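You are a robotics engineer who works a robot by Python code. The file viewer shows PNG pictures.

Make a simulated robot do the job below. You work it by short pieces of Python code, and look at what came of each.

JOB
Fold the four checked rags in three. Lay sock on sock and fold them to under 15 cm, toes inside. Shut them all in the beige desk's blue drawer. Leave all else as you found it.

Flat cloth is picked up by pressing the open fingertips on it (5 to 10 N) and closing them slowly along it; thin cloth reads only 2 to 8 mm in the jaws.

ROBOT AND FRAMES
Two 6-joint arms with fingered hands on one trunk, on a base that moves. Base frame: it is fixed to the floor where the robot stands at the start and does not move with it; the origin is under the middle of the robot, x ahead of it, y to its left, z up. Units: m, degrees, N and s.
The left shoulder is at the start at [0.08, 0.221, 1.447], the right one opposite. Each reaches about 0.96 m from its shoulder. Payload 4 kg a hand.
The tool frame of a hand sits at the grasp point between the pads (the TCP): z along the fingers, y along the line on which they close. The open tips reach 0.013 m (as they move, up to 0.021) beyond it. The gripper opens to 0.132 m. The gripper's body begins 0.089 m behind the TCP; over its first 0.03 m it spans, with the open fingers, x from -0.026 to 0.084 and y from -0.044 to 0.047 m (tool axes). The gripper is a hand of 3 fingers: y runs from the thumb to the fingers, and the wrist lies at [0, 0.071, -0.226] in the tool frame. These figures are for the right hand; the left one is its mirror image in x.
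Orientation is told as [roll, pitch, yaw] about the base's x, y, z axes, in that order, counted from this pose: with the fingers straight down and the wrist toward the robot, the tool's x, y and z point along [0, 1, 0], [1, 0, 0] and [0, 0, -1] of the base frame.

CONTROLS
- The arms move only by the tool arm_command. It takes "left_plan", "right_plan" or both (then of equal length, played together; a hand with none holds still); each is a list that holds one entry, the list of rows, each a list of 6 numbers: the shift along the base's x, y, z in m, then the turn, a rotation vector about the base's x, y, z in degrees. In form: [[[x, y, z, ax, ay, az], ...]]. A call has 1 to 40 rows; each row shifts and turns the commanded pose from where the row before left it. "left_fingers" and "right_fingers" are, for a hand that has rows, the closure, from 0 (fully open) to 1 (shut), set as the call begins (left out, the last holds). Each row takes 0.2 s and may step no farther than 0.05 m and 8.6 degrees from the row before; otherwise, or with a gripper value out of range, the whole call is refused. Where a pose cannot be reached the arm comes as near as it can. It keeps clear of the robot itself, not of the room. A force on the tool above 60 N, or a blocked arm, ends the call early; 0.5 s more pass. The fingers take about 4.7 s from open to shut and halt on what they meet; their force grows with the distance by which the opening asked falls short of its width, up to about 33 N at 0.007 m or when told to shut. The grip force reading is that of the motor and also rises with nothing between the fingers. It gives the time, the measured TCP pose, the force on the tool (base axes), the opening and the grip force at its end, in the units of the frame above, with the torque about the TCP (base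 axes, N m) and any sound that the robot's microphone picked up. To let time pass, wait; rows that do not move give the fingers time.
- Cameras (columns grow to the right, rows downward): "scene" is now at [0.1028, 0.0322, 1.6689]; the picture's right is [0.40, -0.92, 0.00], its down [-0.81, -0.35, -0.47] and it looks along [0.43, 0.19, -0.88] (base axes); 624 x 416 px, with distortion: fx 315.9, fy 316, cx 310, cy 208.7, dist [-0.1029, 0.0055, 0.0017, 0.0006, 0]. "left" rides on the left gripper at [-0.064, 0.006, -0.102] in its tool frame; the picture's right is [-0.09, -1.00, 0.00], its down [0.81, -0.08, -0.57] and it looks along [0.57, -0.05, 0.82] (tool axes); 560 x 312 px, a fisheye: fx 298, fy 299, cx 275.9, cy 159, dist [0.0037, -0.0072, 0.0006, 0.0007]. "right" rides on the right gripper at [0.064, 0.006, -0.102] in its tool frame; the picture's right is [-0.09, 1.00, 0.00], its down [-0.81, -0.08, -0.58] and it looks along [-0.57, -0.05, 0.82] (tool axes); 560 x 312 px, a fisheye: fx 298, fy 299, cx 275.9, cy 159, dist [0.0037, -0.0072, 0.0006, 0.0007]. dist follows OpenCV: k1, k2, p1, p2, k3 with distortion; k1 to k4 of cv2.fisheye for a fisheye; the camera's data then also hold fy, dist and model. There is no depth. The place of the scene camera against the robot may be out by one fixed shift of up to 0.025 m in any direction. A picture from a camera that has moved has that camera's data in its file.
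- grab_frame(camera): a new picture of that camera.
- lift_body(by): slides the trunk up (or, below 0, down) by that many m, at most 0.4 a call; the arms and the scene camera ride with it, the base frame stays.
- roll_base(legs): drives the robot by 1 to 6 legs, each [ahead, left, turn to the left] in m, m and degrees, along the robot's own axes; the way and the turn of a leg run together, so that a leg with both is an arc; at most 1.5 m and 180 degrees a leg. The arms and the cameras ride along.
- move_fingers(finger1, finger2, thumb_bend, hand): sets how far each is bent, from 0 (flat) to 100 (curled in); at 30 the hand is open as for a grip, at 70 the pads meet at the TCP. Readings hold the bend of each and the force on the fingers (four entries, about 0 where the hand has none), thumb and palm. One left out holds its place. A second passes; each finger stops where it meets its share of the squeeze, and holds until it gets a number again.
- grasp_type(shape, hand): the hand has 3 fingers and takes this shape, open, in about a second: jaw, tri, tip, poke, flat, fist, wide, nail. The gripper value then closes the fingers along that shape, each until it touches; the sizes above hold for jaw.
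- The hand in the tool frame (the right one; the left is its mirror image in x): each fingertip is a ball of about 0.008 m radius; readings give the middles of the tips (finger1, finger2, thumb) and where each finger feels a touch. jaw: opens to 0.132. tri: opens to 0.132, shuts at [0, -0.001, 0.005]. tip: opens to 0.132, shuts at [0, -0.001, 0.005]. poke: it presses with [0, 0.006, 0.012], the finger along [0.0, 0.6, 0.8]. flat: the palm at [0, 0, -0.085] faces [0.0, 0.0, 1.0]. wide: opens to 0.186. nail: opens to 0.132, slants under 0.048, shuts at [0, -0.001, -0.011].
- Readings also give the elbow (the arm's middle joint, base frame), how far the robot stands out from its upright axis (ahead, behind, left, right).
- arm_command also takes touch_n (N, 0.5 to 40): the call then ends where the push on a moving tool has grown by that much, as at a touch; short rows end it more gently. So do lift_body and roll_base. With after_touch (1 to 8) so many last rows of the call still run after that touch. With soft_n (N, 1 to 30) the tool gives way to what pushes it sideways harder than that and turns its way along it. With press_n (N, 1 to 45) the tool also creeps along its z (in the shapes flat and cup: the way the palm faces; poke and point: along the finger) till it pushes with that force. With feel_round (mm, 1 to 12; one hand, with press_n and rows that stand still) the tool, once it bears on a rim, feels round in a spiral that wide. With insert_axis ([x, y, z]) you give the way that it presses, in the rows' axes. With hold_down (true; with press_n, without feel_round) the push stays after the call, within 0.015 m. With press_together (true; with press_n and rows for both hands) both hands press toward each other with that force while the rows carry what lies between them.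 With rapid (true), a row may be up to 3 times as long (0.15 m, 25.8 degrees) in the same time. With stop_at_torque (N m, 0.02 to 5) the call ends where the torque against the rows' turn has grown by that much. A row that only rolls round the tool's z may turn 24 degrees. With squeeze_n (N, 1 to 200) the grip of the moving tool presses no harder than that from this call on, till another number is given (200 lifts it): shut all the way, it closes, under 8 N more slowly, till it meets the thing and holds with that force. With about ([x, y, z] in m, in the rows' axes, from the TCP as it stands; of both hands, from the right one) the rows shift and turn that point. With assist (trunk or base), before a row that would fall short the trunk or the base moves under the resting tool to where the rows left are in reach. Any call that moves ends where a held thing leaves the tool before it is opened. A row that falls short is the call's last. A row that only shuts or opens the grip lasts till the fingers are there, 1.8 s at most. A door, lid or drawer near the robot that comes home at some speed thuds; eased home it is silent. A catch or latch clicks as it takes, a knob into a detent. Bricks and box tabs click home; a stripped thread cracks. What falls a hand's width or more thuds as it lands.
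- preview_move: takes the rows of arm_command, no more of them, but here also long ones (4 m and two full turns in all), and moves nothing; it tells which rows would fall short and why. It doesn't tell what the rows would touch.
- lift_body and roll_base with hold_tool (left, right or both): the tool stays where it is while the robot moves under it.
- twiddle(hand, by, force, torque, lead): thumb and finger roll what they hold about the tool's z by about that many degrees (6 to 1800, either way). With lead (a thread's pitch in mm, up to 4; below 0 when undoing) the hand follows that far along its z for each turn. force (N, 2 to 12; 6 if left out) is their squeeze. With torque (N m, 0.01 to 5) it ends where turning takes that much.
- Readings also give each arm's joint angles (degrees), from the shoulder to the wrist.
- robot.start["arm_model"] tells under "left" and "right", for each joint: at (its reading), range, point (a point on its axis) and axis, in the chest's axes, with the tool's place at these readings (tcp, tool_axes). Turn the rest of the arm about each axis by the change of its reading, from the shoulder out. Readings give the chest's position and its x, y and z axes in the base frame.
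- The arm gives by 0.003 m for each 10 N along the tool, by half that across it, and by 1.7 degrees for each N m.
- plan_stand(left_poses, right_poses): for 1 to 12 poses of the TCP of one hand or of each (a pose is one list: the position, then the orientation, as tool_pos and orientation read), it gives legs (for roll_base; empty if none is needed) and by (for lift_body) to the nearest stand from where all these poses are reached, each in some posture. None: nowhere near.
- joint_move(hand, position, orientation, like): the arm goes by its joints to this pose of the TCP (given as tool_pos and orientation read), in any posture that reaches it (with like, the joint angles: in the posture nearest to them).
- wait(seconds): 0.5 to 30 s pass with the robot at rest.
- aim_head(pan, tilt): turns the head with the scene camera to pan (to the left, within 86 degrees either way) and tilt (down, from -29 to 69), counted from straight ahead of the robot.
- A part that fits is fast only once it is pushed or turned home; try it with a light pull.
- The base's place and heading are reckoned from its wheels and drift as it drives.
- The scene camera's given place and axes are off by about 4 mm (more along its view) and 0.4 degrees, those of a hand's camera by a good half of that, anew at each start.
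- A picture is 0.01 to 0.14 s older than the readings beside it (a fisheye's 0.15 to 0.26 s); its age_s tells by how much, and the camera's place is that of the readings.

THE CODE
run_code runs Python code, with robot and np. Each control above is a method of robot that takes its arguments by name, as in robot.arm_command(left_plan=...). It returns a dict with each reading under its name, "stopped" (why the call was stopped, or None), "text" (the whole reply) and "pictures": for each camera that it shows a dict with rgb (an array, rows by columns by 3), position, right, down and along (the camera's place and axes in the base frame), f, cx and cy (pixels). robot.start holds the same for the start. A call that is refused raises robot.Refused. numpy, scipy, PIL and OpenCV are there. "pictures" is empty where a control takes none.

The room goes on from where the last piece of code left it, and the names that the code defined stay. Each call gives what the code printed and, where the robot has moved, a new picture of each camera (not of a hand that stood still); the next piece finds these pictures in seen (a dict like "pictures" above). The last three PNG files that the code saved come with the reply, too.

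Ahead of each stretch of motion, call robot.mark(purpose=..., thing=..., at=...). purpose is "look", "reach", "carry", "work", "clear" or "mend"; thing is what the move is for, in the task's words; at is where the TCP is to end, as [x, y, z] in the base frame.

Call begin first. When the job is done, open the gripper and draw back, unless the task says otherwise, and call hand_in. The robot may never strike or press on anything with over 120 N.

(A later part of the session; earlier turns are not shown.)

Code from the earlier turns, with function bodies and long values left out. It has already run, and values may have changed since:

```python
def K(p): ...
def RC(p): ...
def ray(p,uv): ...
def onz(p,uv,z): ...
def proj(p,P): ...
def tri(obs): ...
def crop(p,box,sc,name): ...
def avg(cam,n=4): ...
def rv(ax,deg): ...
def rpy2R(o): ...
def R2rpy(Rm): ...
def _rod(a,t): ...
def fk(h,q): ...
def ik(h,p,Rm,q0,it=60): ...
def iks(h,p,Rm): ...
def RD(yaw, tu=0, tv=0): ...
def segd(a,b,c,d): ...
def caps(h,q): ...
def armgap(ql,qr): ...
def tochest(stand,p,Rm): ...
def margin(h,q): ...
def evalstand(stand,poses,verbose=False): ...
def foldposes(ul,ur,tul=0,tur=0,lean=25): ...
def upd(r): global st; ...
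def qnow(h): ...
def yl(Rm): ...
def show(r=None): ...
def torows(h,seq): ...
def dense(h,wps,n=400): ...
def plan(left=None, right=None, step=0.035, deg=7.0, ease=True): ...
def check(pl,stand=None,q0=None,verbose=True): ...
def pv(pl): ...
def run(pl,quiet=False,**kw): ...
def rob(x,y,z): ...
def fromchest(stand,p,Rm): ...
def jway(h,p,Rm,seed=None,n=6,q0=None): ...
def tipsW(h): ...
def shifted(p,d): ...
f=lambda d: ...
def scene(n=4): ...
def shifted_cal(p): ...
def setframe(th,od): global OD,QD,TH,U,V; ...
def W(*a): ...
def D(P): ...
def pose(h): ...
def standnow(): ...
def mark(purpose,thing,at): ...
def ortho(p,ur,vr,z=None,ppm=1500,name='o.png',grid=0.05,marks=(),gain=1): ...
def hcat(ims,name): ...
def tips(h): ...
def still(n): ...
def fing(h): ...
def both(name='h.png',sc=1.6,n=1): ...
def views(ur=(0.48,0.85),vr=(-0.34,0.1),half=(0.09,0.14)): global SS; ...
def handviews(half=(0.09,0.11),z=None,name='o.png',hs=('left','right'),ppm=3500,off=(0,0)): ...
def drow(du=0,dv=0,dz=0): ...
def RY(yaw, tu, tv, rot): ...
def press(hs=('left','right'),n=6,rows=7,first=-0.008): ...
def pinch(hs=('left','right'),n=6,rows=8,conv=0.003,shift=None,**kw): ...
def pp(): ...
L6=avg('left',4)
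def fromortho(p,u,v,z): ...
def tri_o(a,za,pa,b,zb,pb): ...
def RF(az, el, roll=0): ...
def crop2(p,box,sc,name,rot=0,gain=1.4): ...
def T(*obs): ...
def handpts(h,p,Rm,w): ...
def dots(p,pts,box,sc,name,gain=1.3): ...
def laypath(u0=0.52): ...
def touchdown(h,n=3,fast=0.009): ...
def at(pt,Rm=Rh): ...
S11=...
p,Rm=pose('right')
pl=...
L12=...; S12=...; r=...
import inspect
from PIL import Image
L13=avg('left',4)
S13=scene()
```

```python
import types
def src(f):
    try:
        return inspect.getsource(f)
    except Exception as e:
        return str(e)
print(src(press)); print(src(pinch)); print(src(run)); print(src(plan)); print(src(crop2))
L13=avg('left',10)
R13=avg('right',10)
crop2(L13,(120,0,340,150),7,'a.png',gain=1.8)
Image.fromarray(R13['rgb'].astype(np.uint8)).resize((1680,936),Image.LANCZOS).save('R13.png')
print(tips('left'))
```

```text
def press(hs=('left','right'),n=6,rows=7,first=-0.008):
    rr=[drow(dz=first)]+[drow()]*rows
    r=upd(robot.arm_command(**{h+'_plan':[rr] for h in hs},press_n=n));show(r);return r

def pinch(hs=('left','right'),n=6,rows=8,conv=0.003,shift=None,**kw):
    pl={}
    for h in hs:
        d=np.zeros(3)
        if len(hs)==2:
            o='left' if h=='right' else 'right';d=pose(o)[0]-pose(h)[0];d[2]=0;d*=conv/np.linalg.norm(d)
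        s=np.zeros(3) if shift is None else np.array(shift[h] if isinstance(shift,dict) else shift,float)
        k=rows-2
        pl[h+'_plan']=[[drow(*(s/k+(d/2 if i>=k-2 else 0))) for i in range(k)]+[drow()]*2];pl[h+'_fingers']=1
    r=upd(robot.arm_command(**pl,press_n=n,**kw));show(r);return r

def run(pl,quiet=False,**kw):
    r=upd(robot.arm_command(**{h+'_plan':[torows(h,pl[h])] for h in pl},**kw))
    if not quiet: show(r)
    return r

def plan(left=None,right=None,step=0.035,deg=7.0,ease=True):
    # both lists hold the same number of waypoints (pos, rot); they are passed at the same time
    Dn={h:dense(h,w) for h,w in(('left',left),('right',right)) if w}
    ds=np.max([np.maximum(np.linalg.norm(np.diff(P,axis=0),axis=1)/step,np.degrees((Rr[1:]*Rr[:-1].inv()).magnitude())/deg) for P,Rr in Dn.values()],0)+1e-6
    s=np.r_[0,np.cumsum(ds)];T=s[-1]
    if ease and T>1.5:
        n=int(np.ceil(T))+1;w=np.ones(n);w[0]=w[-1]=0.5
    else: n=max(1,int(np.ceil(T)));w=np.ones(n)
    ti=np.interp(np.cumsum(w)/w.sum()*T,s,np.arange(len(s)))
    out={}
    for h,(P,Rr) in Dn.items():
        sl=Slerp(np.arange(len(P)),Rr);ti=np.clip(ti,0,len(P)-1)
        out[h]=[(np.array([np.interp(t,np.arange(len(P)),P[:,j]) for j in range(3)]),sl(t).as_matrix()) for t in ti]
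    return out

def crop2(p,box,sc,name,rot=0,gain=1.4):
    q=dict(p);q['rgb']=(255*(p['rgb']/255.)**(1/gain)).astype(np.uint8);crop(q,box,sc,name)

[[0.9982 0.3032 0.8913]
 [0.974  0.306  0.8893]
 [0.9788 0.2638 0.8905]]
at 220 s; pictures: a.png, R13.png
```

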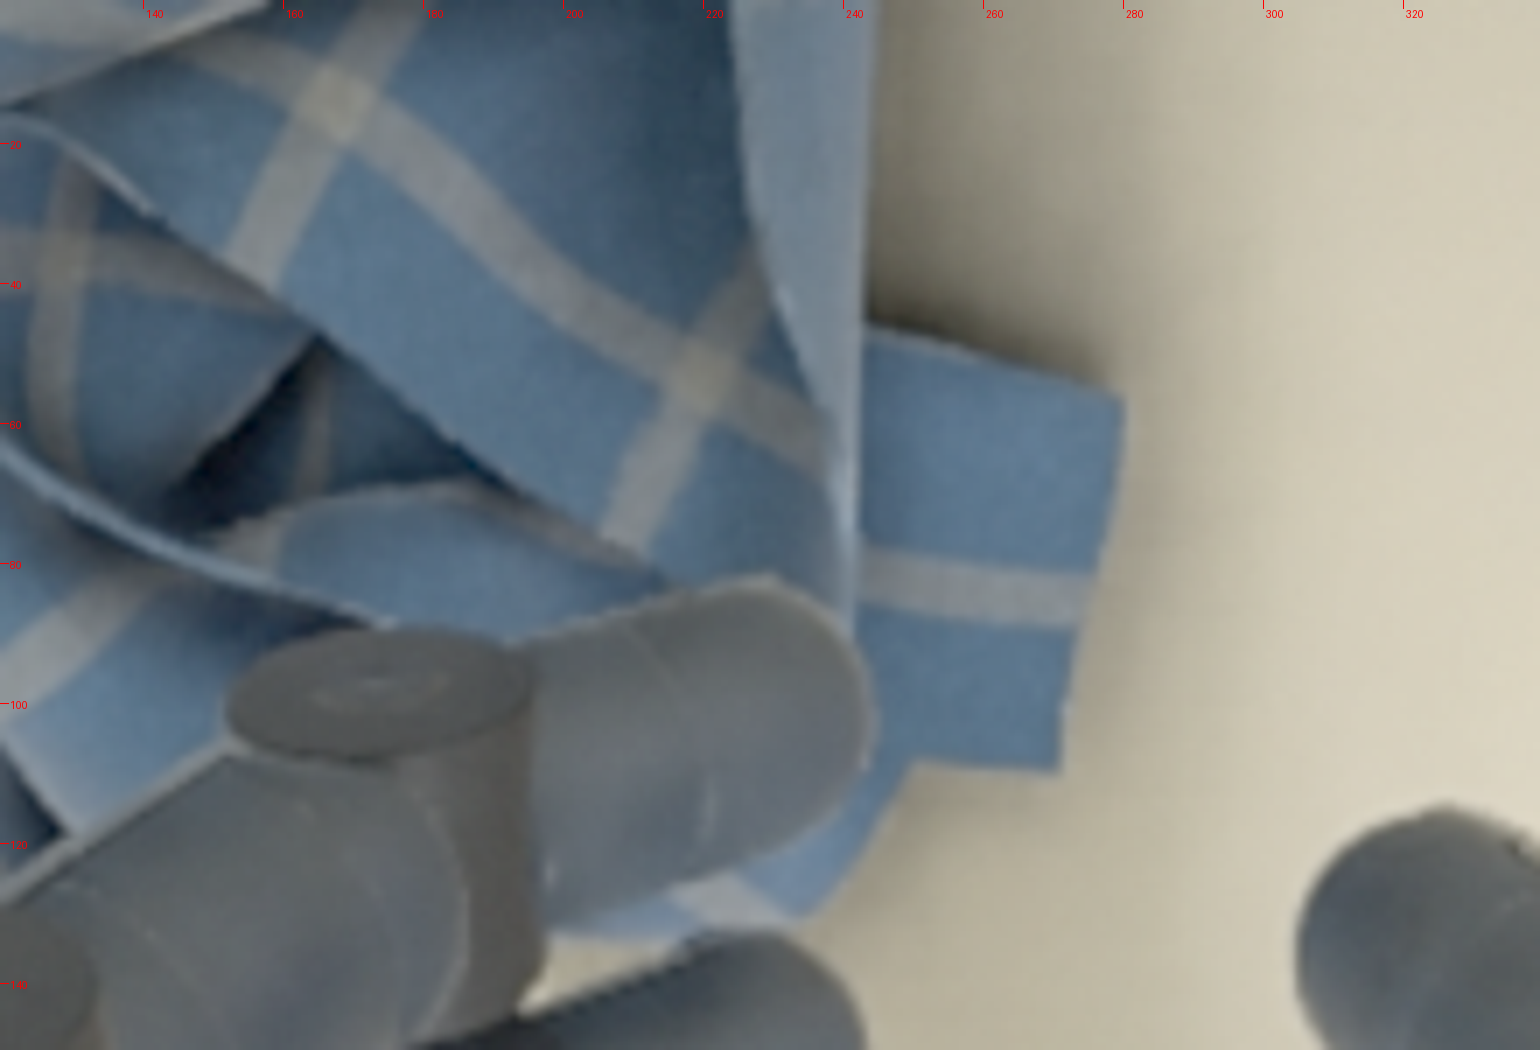

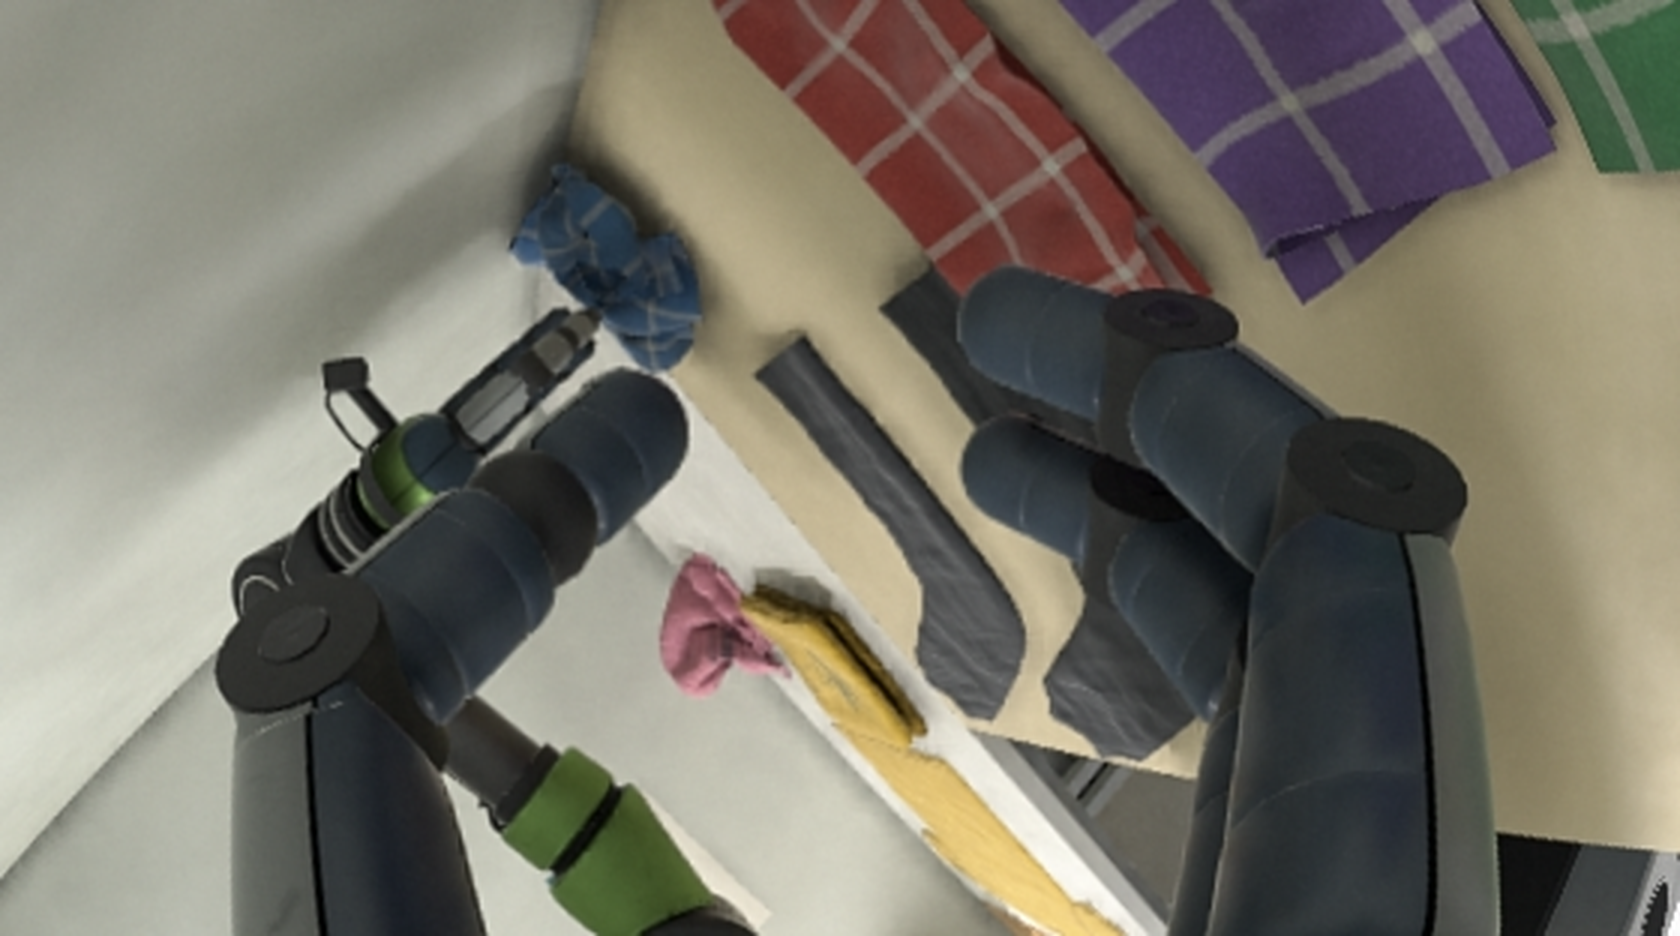

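```python
crop2(R13,(160,40,250,130),12,'a.png',gain=1.9)
crop2(L12,(100,0,360,170),6,'b.png',gain=1.8)
print(L12['position'],L13['position'])
for nm,P in dict(far=(0.998,0.282,0.80),near=(0.965,0.293,0.81),flap=(0.975,0.315,0.82)).items():
    print(nm,proj(R13,P),proj(L13,P))
for px in [(280,56),(271,110),(243,46),(250,108),(277,85)]:
    print(px,[np.round(onz(L13,px,z),3) for z in (0.80,0.81,0.82)])
```

```text
[0.8627 0.6429 1.0022] [0.8627 0.6429 1.0022]
far [[ 302.2916 -116.9901]] [[613.0109  47.9599]]
near [[304.6675 -80.9522]] [[607.9483  70.5407]]
flap [[276.851  -77.8218]] [[611.2316  56.7775]]
(280, 56) [array([[0.824, 0.629, 0.8  ]]), array([[0.826, 0.629, 0.81 ]]), array([[0.828, 0.63 , 0.82 ]])]
(271, 110) [array([[0.784, 0.623, 0.8  ]]), array([[0.788, 0.624, 0.81 ]]), array([[0.792, 0.625, 0.82 ]])]
(243, 46) [array([[0.824, 0.655, 0.8  ]]), array([[0.826, 0.654, 0.81 ]]), array([[0.828, 0.654, 0.82 ]])]
(250, 108) [array([[0.781, 0.638, 0.8  ]]), array([[0.785, 0.639, 0.81 ]]), array([[0.789, 0.639, 0.82 ]])]
(277, 85) [array([[0.804, 0.625, 0.8  ]]), array([[0.806, 0.626, 0.81 ]]), array([[0.809, 0.626, 0.82 ]])]
at 220 s; pictures: a.png, b.png
```

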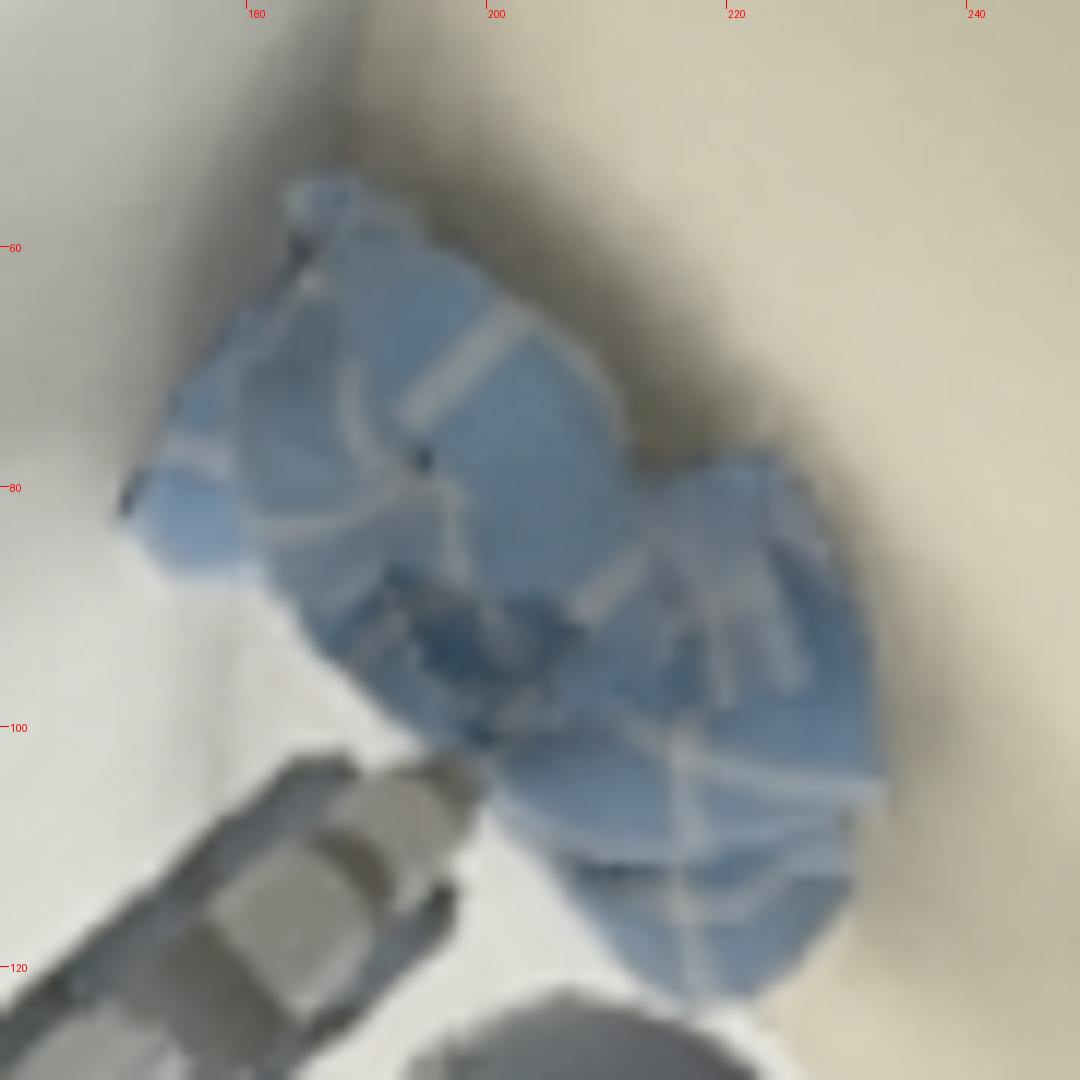

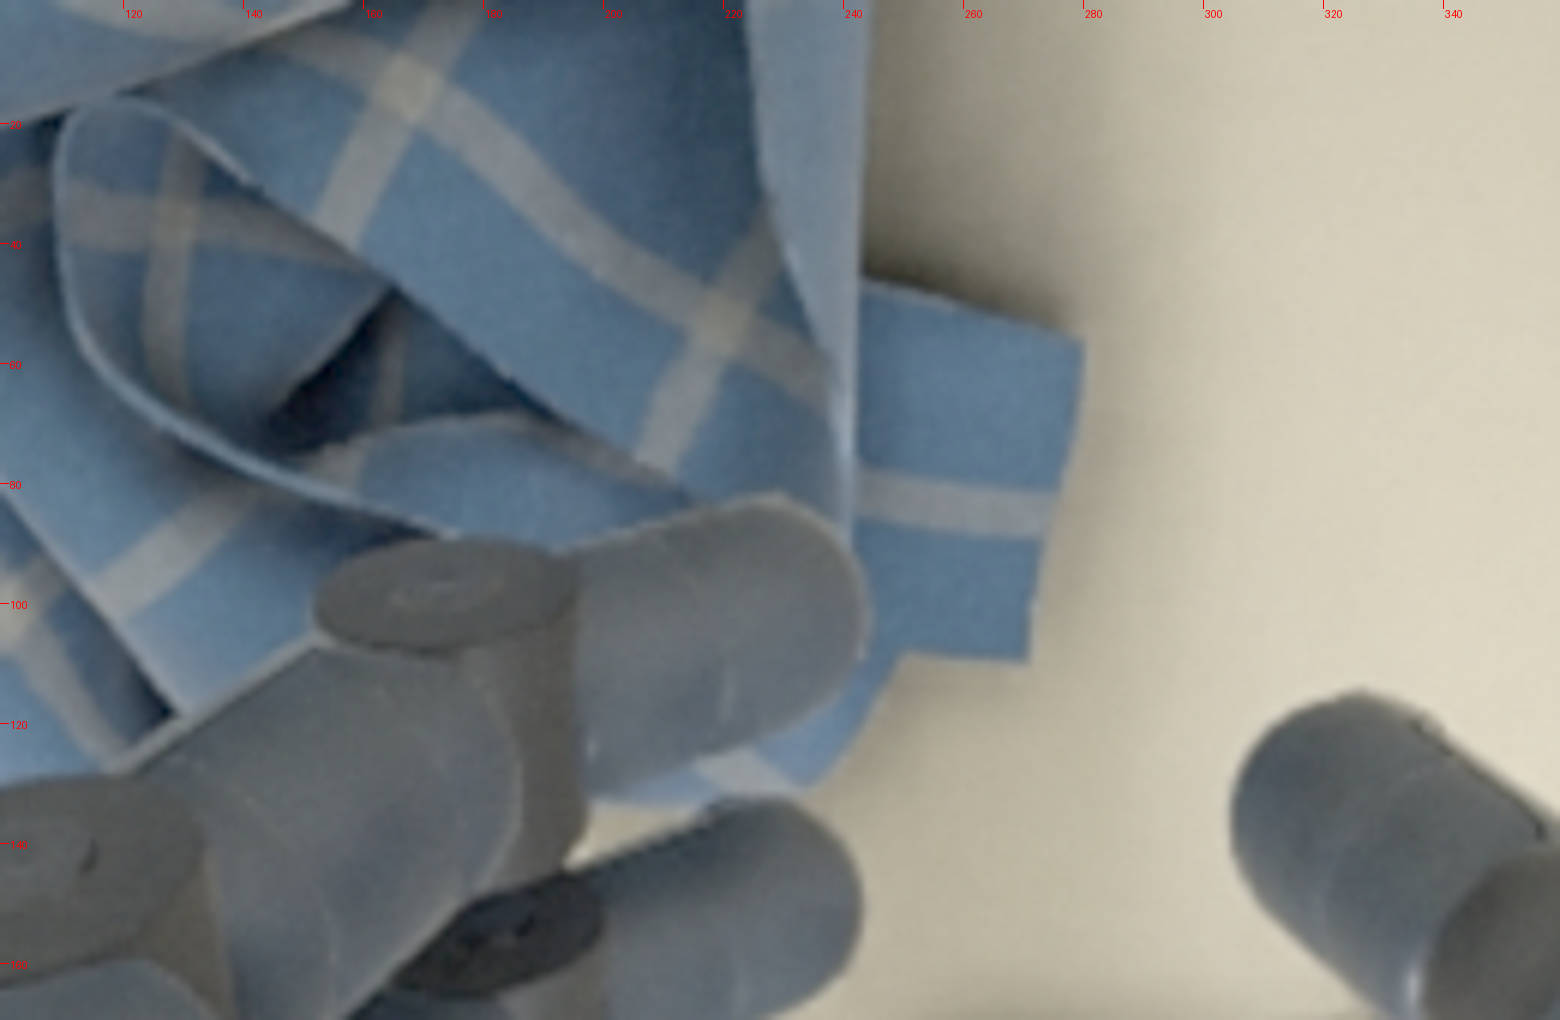

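```python
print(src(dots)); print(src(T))
for px in [(280,56),(271,110),(243,46),(250,108),(275,85),(238,92)]:
    print(px)
    for z in (0.80,0.81,0.82,0.83,0.84,0.85):
        P=onz(L13,px,z)
        print('   ',z,np.round(D(P[0]),3),np.round(proj(R13,P),1))
```

```text
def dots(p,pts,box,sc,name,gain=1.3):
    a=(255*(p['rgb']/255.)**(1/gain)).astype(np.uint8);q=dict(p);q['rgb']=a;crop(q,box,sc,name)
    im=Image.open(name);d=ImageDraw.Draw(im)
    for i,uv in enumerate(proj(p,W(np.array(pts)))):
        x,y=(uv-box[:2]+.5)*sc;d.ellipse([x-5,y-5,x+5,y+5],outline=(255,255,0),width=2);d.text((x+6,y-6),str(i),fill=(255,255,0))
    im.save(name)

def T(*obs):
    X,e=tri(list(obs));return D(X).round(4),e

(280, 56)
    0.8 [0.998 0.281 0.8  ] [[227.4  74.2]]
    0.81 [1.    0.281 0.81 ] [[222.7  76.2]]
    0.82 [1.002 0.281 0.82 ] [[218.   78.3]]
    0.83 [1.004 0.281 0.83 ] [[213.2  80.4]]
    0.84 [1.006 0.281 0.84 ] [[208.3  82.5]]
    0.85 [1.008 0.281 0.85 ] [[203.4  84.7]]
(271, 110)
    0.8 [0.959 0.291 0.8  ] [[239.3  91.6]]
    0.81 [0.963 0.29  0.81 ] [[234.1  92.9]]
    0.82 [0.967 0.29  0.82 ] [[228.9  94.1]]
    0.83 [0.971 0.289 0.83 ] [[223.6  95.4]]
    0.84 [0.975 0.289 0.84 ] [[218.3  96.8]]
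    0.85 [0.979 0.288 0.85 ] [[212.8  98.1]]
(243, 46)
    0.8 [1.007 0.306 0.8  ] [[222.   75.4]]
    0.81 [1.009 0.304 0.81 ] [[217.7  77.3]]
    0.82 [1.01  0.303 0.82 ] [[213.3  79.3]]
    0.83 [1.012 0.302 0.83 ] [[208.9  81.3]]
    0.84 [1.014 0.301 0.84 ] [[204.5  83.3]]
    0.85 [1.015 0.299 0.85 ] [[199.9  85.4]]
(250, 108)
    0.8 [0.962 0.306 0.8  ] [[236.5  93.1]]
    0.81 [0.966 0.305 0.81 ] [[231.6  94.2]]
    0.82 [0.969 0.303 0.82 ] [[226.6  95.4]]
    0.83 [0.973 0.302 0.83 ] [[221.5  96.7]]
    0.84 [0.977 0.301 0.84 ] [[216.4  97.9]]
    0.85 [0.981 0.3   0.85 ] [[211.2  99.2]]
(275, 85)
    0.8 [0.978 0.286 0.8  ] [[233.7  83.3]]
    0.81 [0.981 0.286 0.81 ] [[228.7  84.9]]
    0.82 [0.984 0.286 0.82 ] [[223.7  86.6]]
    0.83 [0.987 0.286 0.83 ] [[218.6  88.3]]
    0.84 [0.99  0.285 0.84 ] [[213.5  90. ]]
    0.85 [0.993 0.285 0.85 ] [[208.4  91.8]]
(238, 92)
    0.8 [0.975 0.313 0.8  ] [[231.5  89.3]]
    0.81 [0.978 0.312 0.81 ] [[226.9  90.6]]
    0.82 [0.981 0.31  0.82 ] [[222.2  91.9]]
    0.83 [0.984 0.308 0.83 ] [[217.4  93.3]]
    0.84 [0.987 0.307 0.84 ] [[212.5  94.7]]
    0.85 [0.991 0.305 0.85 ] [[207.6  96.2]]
at 220 s; pictures: none, as the robot has not moved
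```

```python
from PIL import ImageDraw
def epi(pa,pxs,pb,box,sc,name,zs=np.arange(0.80,0.891,0.01),gain=1.9):
    crop2(pb,box,sc,name,gain=gain)
    im=Image.open(name);d=ImageDraw.Draw(im)
    cols=[(255,255,0),(255,0,0),(0,255,0),(255,0,255),(0,255,255),(255,128,0)]
    for i,px in enumerate(pxs):
        for z in zs:
            uv=proj(pb,onz(pa,px,z))[0];x,y=(uv-box[:2]+.5)*sc
            d.ellipse([x-2,y-2,x+2,y+2],fill=cols[i%6])
            if abs(z*100%2)<1e-6 or abs(z*100%2-2)<1e-6: d.text((x+3,y-10),'%d'%round(z*100),fill=cols[i%6])
    im.save(name)
epi(L13,[(238,64),(220,53),(168,14),(229,36),(226,2),(209,77)],R13,(170,45,240,125),14,'a.png')
crop2(S12,(175,130,255,200),14,'b.png',gain=1.9)
crop2(L6,(0,0,560,312),3,'c.png',gain=1.6)
```

```text
at 220 s; pictures: a.png, b.png, c.png
```

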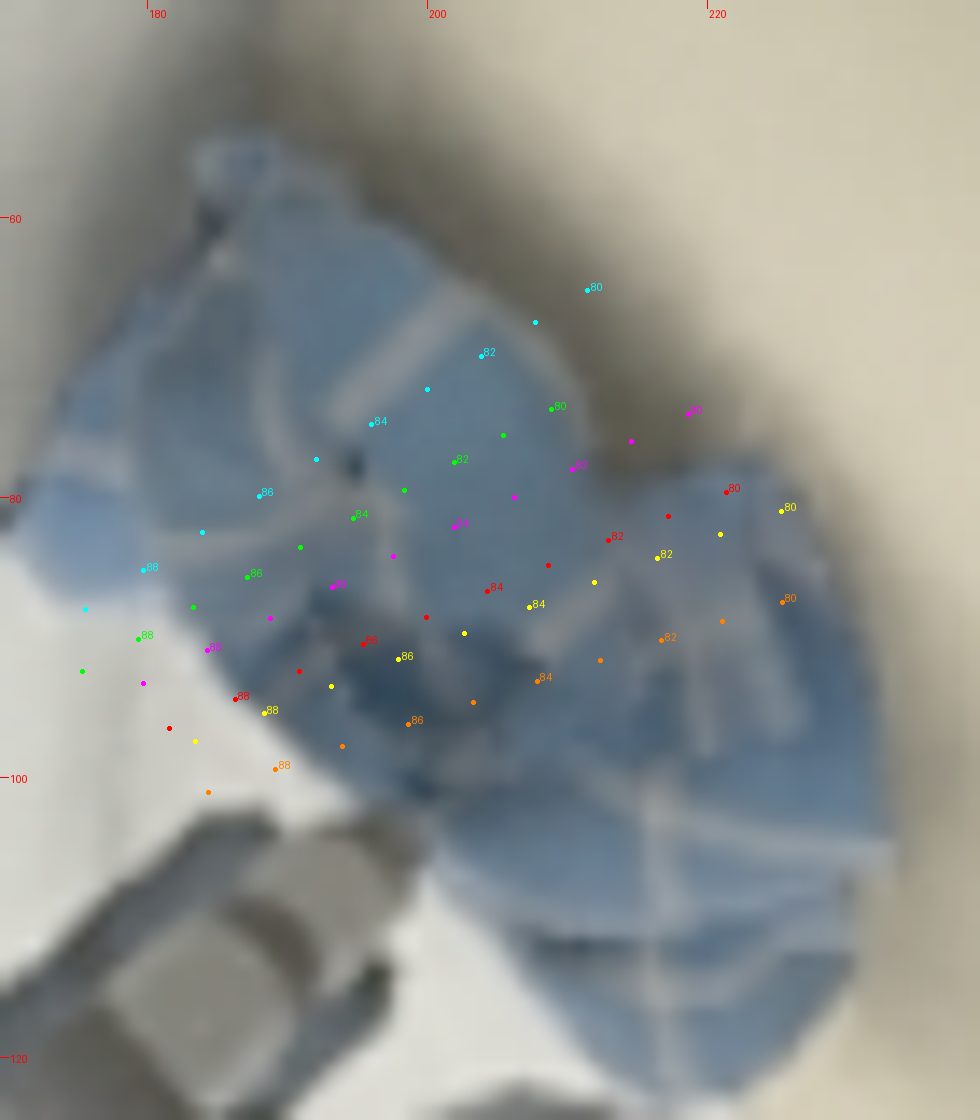

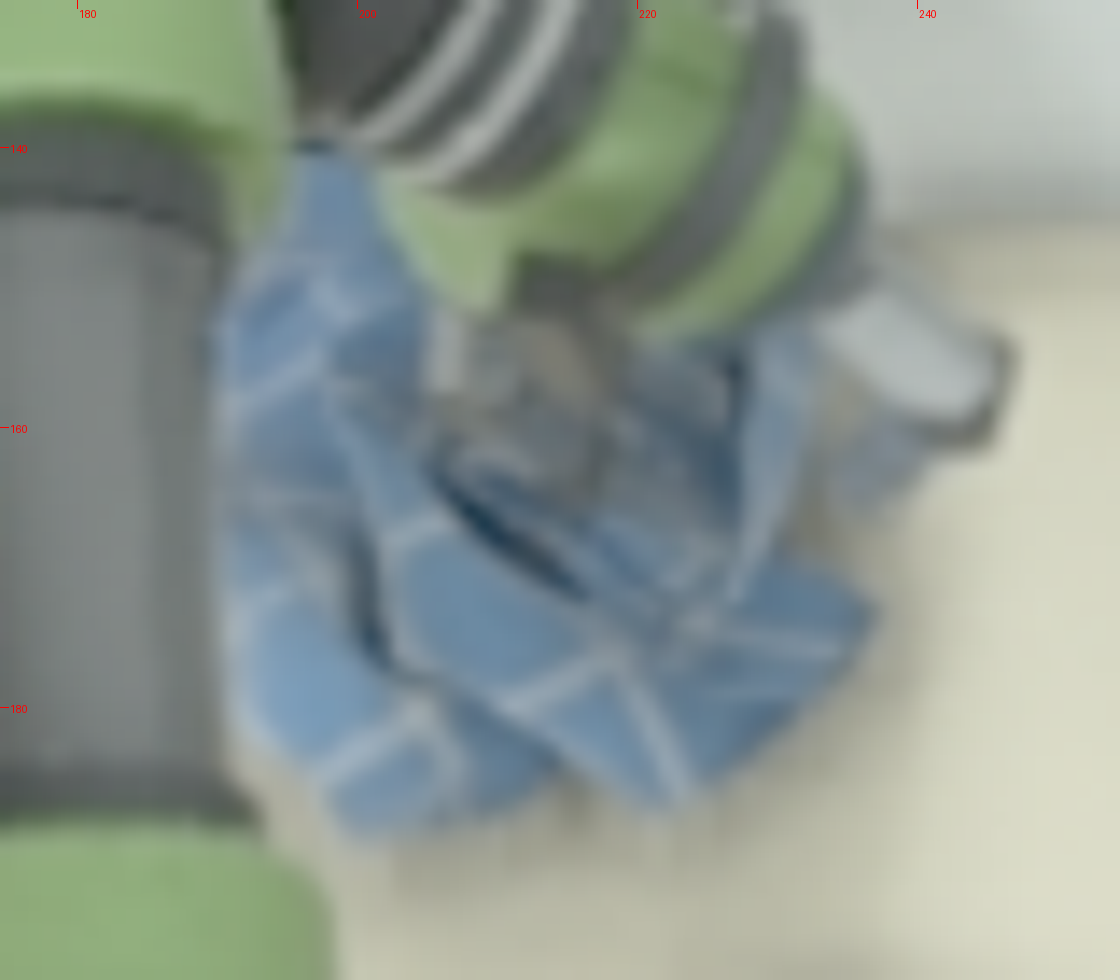

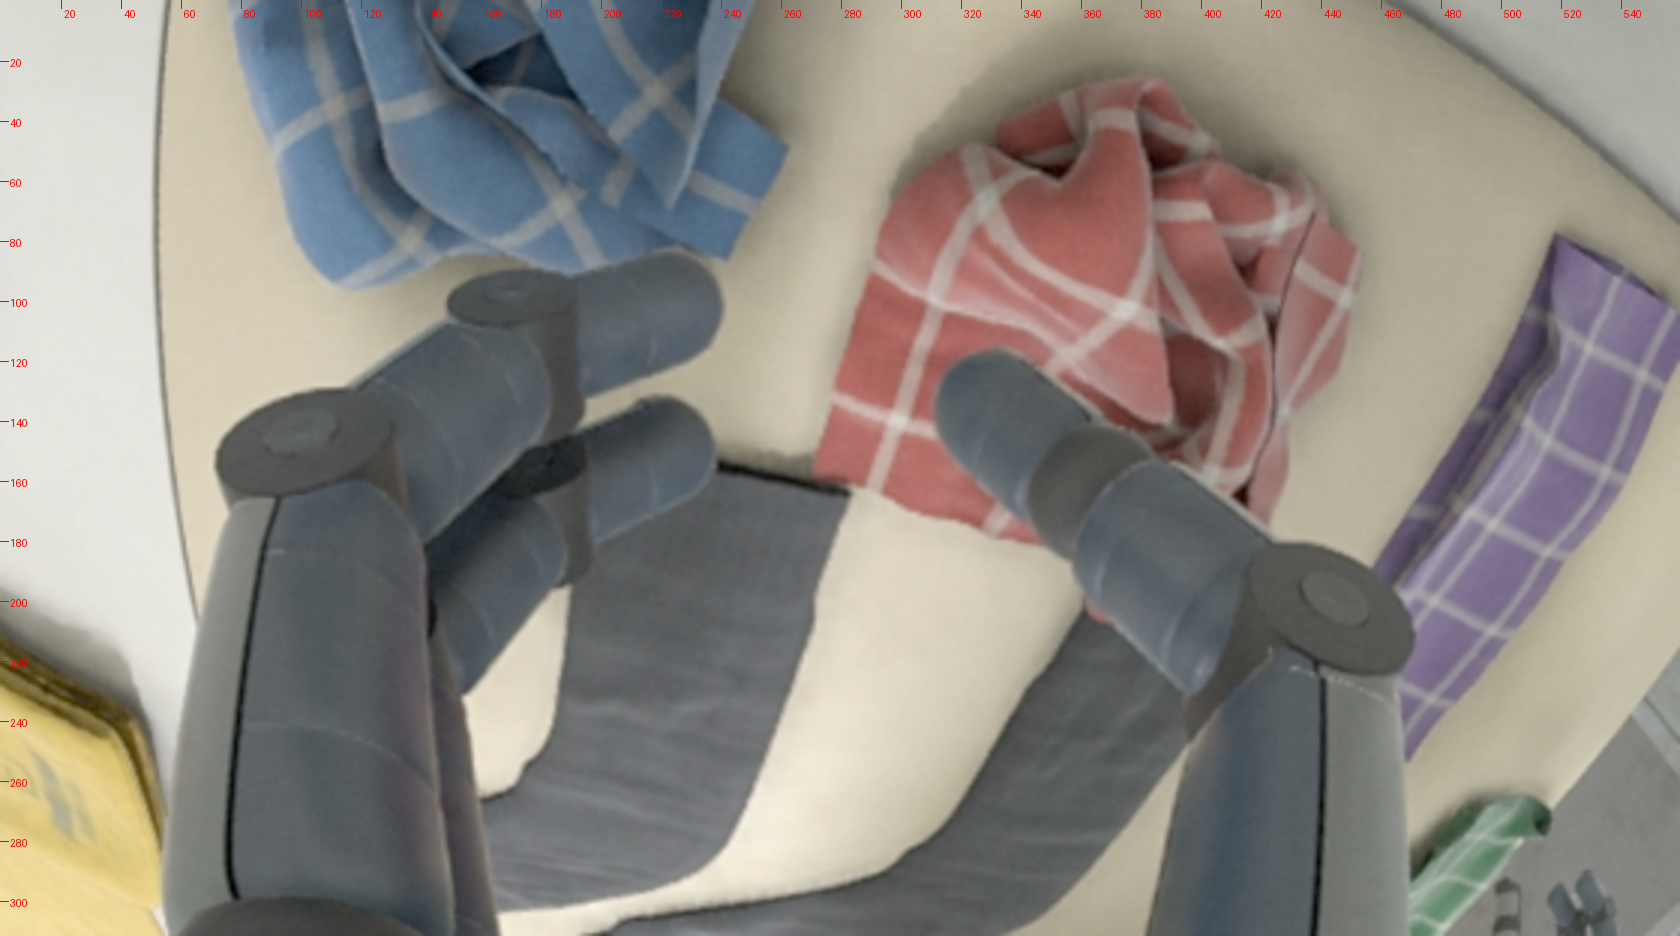

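```python
print(T((L13,(238,93)),(L6,(223,69))))
print(T((L13,(220,53)),(L6,(218,30))))
print(T((L13,(168,14)),(L6,(188,-12))))
for px,z in [((238,64),0.836),((229,36),0.85),((226,2),0.845),((243,20),0.825)]:
    print(px,D(onz(L13,px,z)[0]).round(3))
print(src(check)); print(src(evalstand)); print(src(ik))
for yaw in (0,20,40,60,80,100):
    pl=plan(left=[((1.008,0.309,0.836),RD(90,-12,0)),((0.98,0.28,1.0),RD(90,-15,5)),((0.93,0.15,1.24),RD(yaw,-30,20))])
    print(yaw,end=' ');check(pl)
```

```text
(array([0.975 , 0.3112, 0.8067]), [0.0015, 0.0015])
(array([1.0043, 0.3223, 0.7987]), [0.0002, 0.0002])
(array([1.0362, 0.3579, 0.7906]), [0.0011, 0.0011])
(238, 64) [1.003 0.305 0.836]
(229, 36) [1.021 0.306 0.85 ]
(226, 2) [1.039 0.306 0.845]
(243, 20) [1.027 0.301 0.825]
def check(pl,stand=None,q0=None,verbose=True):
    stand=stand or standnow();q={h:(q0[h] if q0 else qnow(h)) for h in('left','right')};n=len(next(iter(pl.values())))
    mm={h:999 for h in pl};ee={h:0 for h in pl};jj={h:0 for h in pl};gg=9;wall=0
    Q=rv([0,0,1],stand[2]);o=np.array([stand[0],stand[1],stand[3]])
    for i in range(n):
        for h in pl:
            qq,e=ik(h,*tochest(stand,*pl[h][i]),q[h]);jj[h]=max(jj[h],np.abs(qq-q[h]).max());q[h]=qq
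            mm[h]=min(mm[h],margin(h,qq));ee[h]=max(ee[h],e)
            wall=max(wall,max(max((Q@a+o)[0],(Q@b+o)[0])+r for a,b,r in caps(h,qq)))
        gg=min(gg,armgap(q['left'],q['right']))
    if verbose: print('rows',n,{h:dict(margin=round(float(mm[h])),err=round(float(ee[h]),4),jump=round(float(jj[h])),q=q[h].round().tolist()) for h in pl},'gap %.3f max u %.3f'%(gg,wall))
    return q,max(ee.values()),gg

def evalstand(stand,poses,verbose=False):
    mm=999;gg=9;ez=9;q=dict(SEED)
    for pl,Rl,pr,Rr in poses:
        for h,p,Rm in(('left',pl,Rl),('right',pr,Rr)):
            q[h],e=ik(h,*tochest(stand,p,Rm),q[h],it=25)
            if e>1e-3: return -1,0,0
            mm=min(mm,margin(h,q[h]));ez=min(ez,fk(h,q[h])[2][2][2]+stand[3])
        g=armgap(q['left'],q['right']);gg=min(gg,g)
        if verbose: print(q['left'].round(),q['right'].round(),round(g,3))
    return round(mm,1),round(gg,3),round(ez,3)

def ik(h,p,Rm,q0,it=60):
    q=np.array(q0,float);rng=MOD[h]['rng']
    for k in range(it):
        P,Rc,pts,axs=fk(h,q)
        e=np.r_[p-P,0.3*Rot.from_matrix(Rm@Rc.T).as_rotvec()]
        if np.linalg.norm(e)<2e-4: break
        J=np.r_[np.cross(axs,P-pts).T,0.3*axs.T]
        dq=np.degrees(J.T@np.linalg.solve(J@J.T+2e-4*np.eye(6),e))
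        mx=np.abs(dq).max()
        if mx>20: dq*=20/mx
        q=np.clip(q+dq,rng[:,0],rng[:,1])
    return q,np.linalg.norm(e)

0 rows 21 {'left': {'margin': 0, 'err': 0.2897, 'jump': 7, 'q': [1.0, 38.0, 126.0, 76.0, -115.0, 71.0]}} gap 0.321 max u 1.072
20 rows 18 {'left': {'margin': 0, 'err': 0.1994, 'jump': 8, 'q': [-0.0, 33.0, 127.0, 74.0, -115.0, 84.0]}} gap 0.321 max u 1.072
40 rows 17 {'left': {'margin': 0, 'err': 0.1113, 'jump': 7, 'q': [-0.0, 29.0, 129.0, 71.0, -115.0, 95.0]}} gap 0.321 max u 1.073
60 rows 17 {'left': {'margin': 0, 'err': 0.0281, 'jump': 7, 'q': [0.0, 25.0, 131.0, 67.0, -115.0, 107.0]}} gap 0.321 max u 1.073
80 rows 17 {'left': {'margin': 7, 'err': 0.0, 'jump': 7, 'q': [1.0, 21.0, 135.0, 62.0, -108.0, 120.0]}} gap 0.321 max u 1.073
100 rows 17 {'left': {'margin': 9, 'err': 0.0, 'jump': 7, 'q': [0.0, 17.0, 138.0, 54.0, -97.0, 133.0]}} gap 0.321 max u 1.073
at 220 s; pictures: none, as the robot has not moved
```

```python
print(D(L6['position']),D(L13['position']))
print('tab far',T((L13,(280,56)),(L6,(262,48))),T((L13,(280,56)),(S12,(237,173))),T((L13,(280,56)),(R13,(223,77))))
print('tab near',T((L13,(271,110)),(L6,(242,86))),T((L13,(271,110)),(S12,(233,178.5))))
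print('flap corner',T((L13,(238,93)),(S12,(226,173.5))),T((R13,(216,94)),(S12,(226,173.5))))
print('cuff',T((L13,(246,186)),(S13,(224,202.5))),T((L13,(346,179)),(S13,(250.5,202.5))),T((L13,(346,179)),(L6,(283,163))))
epi(L13,[(238,93),(220,53),(168,14),(229,36),(226,2),(271,110)],S12,(205,145,245,190),24,'a.png')
epi(L13,[(238,93),(220,53),(168,14),(229,36),(226,2),(271,110)],S11,(190,130,250,195),16,'b.png')
```

```text
[1.0375 0.2869 1.0532] [1.0391 0.2805 1.0022]
tab far (array([0.9959, 0.2819, 0.7883]), [0.0005, 0.0005]) (array([0.9984, 0.2819, 0.8026]), [0.0006, 0.0006]) (array([0.9994, 0.2815, 0.8103]), [0.0008, 0.0008])
tab near (array([0.9664, 0.2904, 0.8187]), [0.0005, 0.0005]) (array([0.9679, 0.289 , 0.8222]), [0.0008, 0.0008])
flap corner (array([0.9828, 0.3094, 0.8278]), [0.0007, 0.0007]) (array([0.9831, 0.3094, 0.8315]), [0.0021, 0.0021])
cuff (array([0.8958, 0.3155, 0.8037]), [0.0019, 0.0019]) (array([0.895 , 0.2333, 0.8027]), [0.0008, 0.0008]) (array([0.9017, 0.2369, 0.8124]), [0.0007, 0.0007])
at 220 s; pictures: a.png, b.png
```

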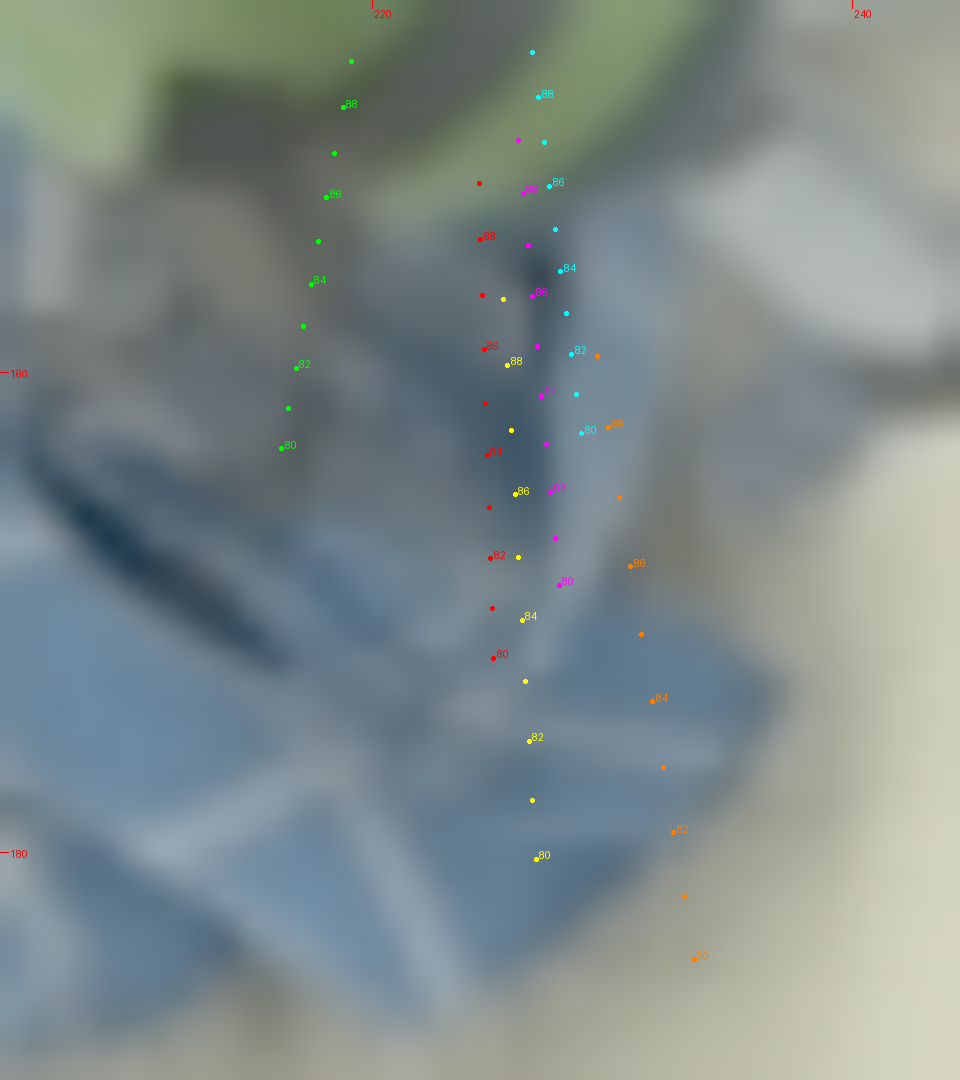

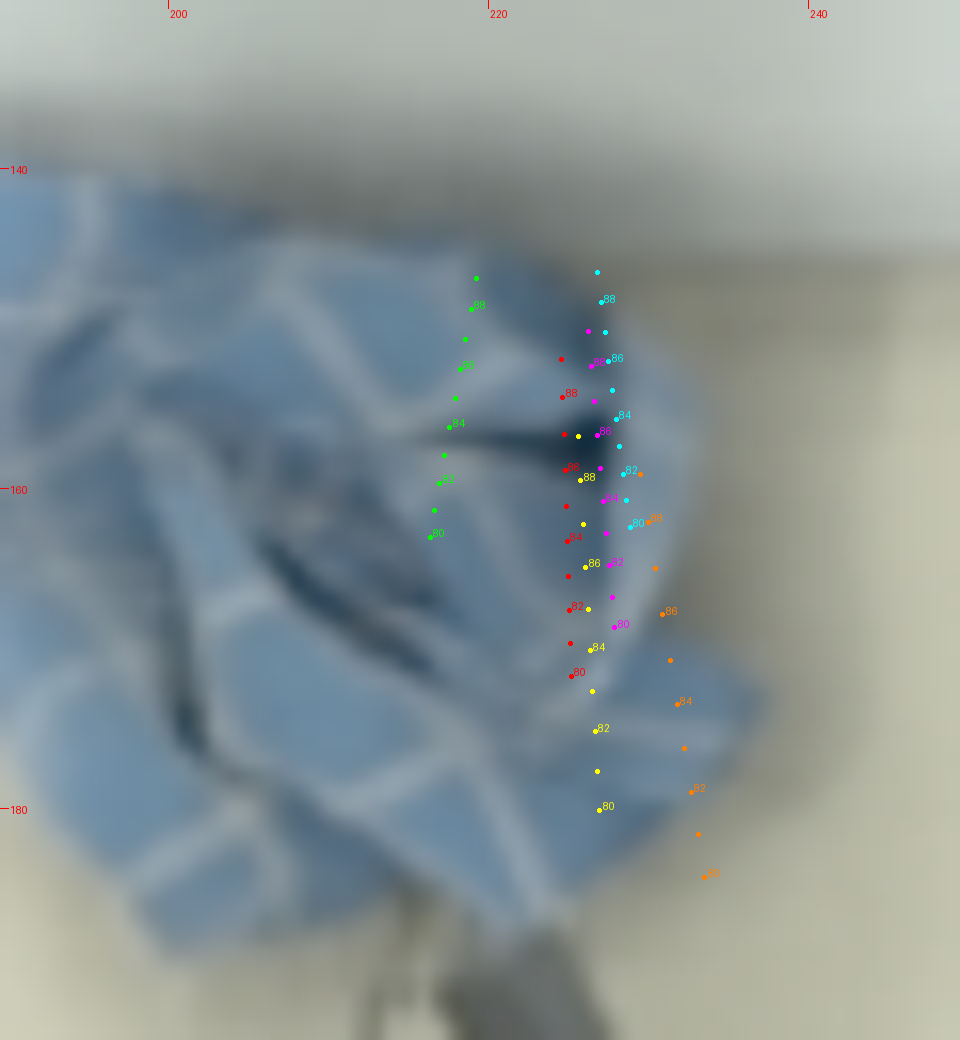

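```python
mark('reach','blue rag (corner)',(1.006,0.306,0.832))
pl=plan(left=[((0.998,0.305,0.874),RD(88,-9,0)),((1.006,0.306,0.832),RD(90,-10,0))],step=0.02)
check(pl)
r=run(pl)
print(tips('left'))
L14=avg('left',4);crop2(L14,(130,0,430,230),5,'a.png',gain=1.7)
R14=avg('right',6);crop2(R14,(160,40,250,130),10,'b.png',gain=1.9)
```

```text
rows 5 {'left': {'margin': 12, 'err': 0.0, 'jump': 5, 'q': [11.0, 18.0, 70.0, 41.0, -88.0, 74.0]}} gap 0.321 max u 1.073
l [1.0058 0.307  0.8319] [ 89.8 -10.   -0.3] F [-0.   0.2  1.2] w 0.0252 g 0.2 q [ 11.  18.  71.  41. -88.  74.]
r [ 0.8811 -0.1206  0.9795] [-126.8  -19.   -46.5] F [3.5 1.1 0.1] w 0.0359 g 0.0 q [ 27.  -9. 106.  86. -80. 112.]
[[1.0186 0.3278 0.8295]
 [0.9946 0.3265 0.8248]
 [1.0063 0.2858 0.8275]]
at 222 s; pictures: scene, left, a.png, b.png
```

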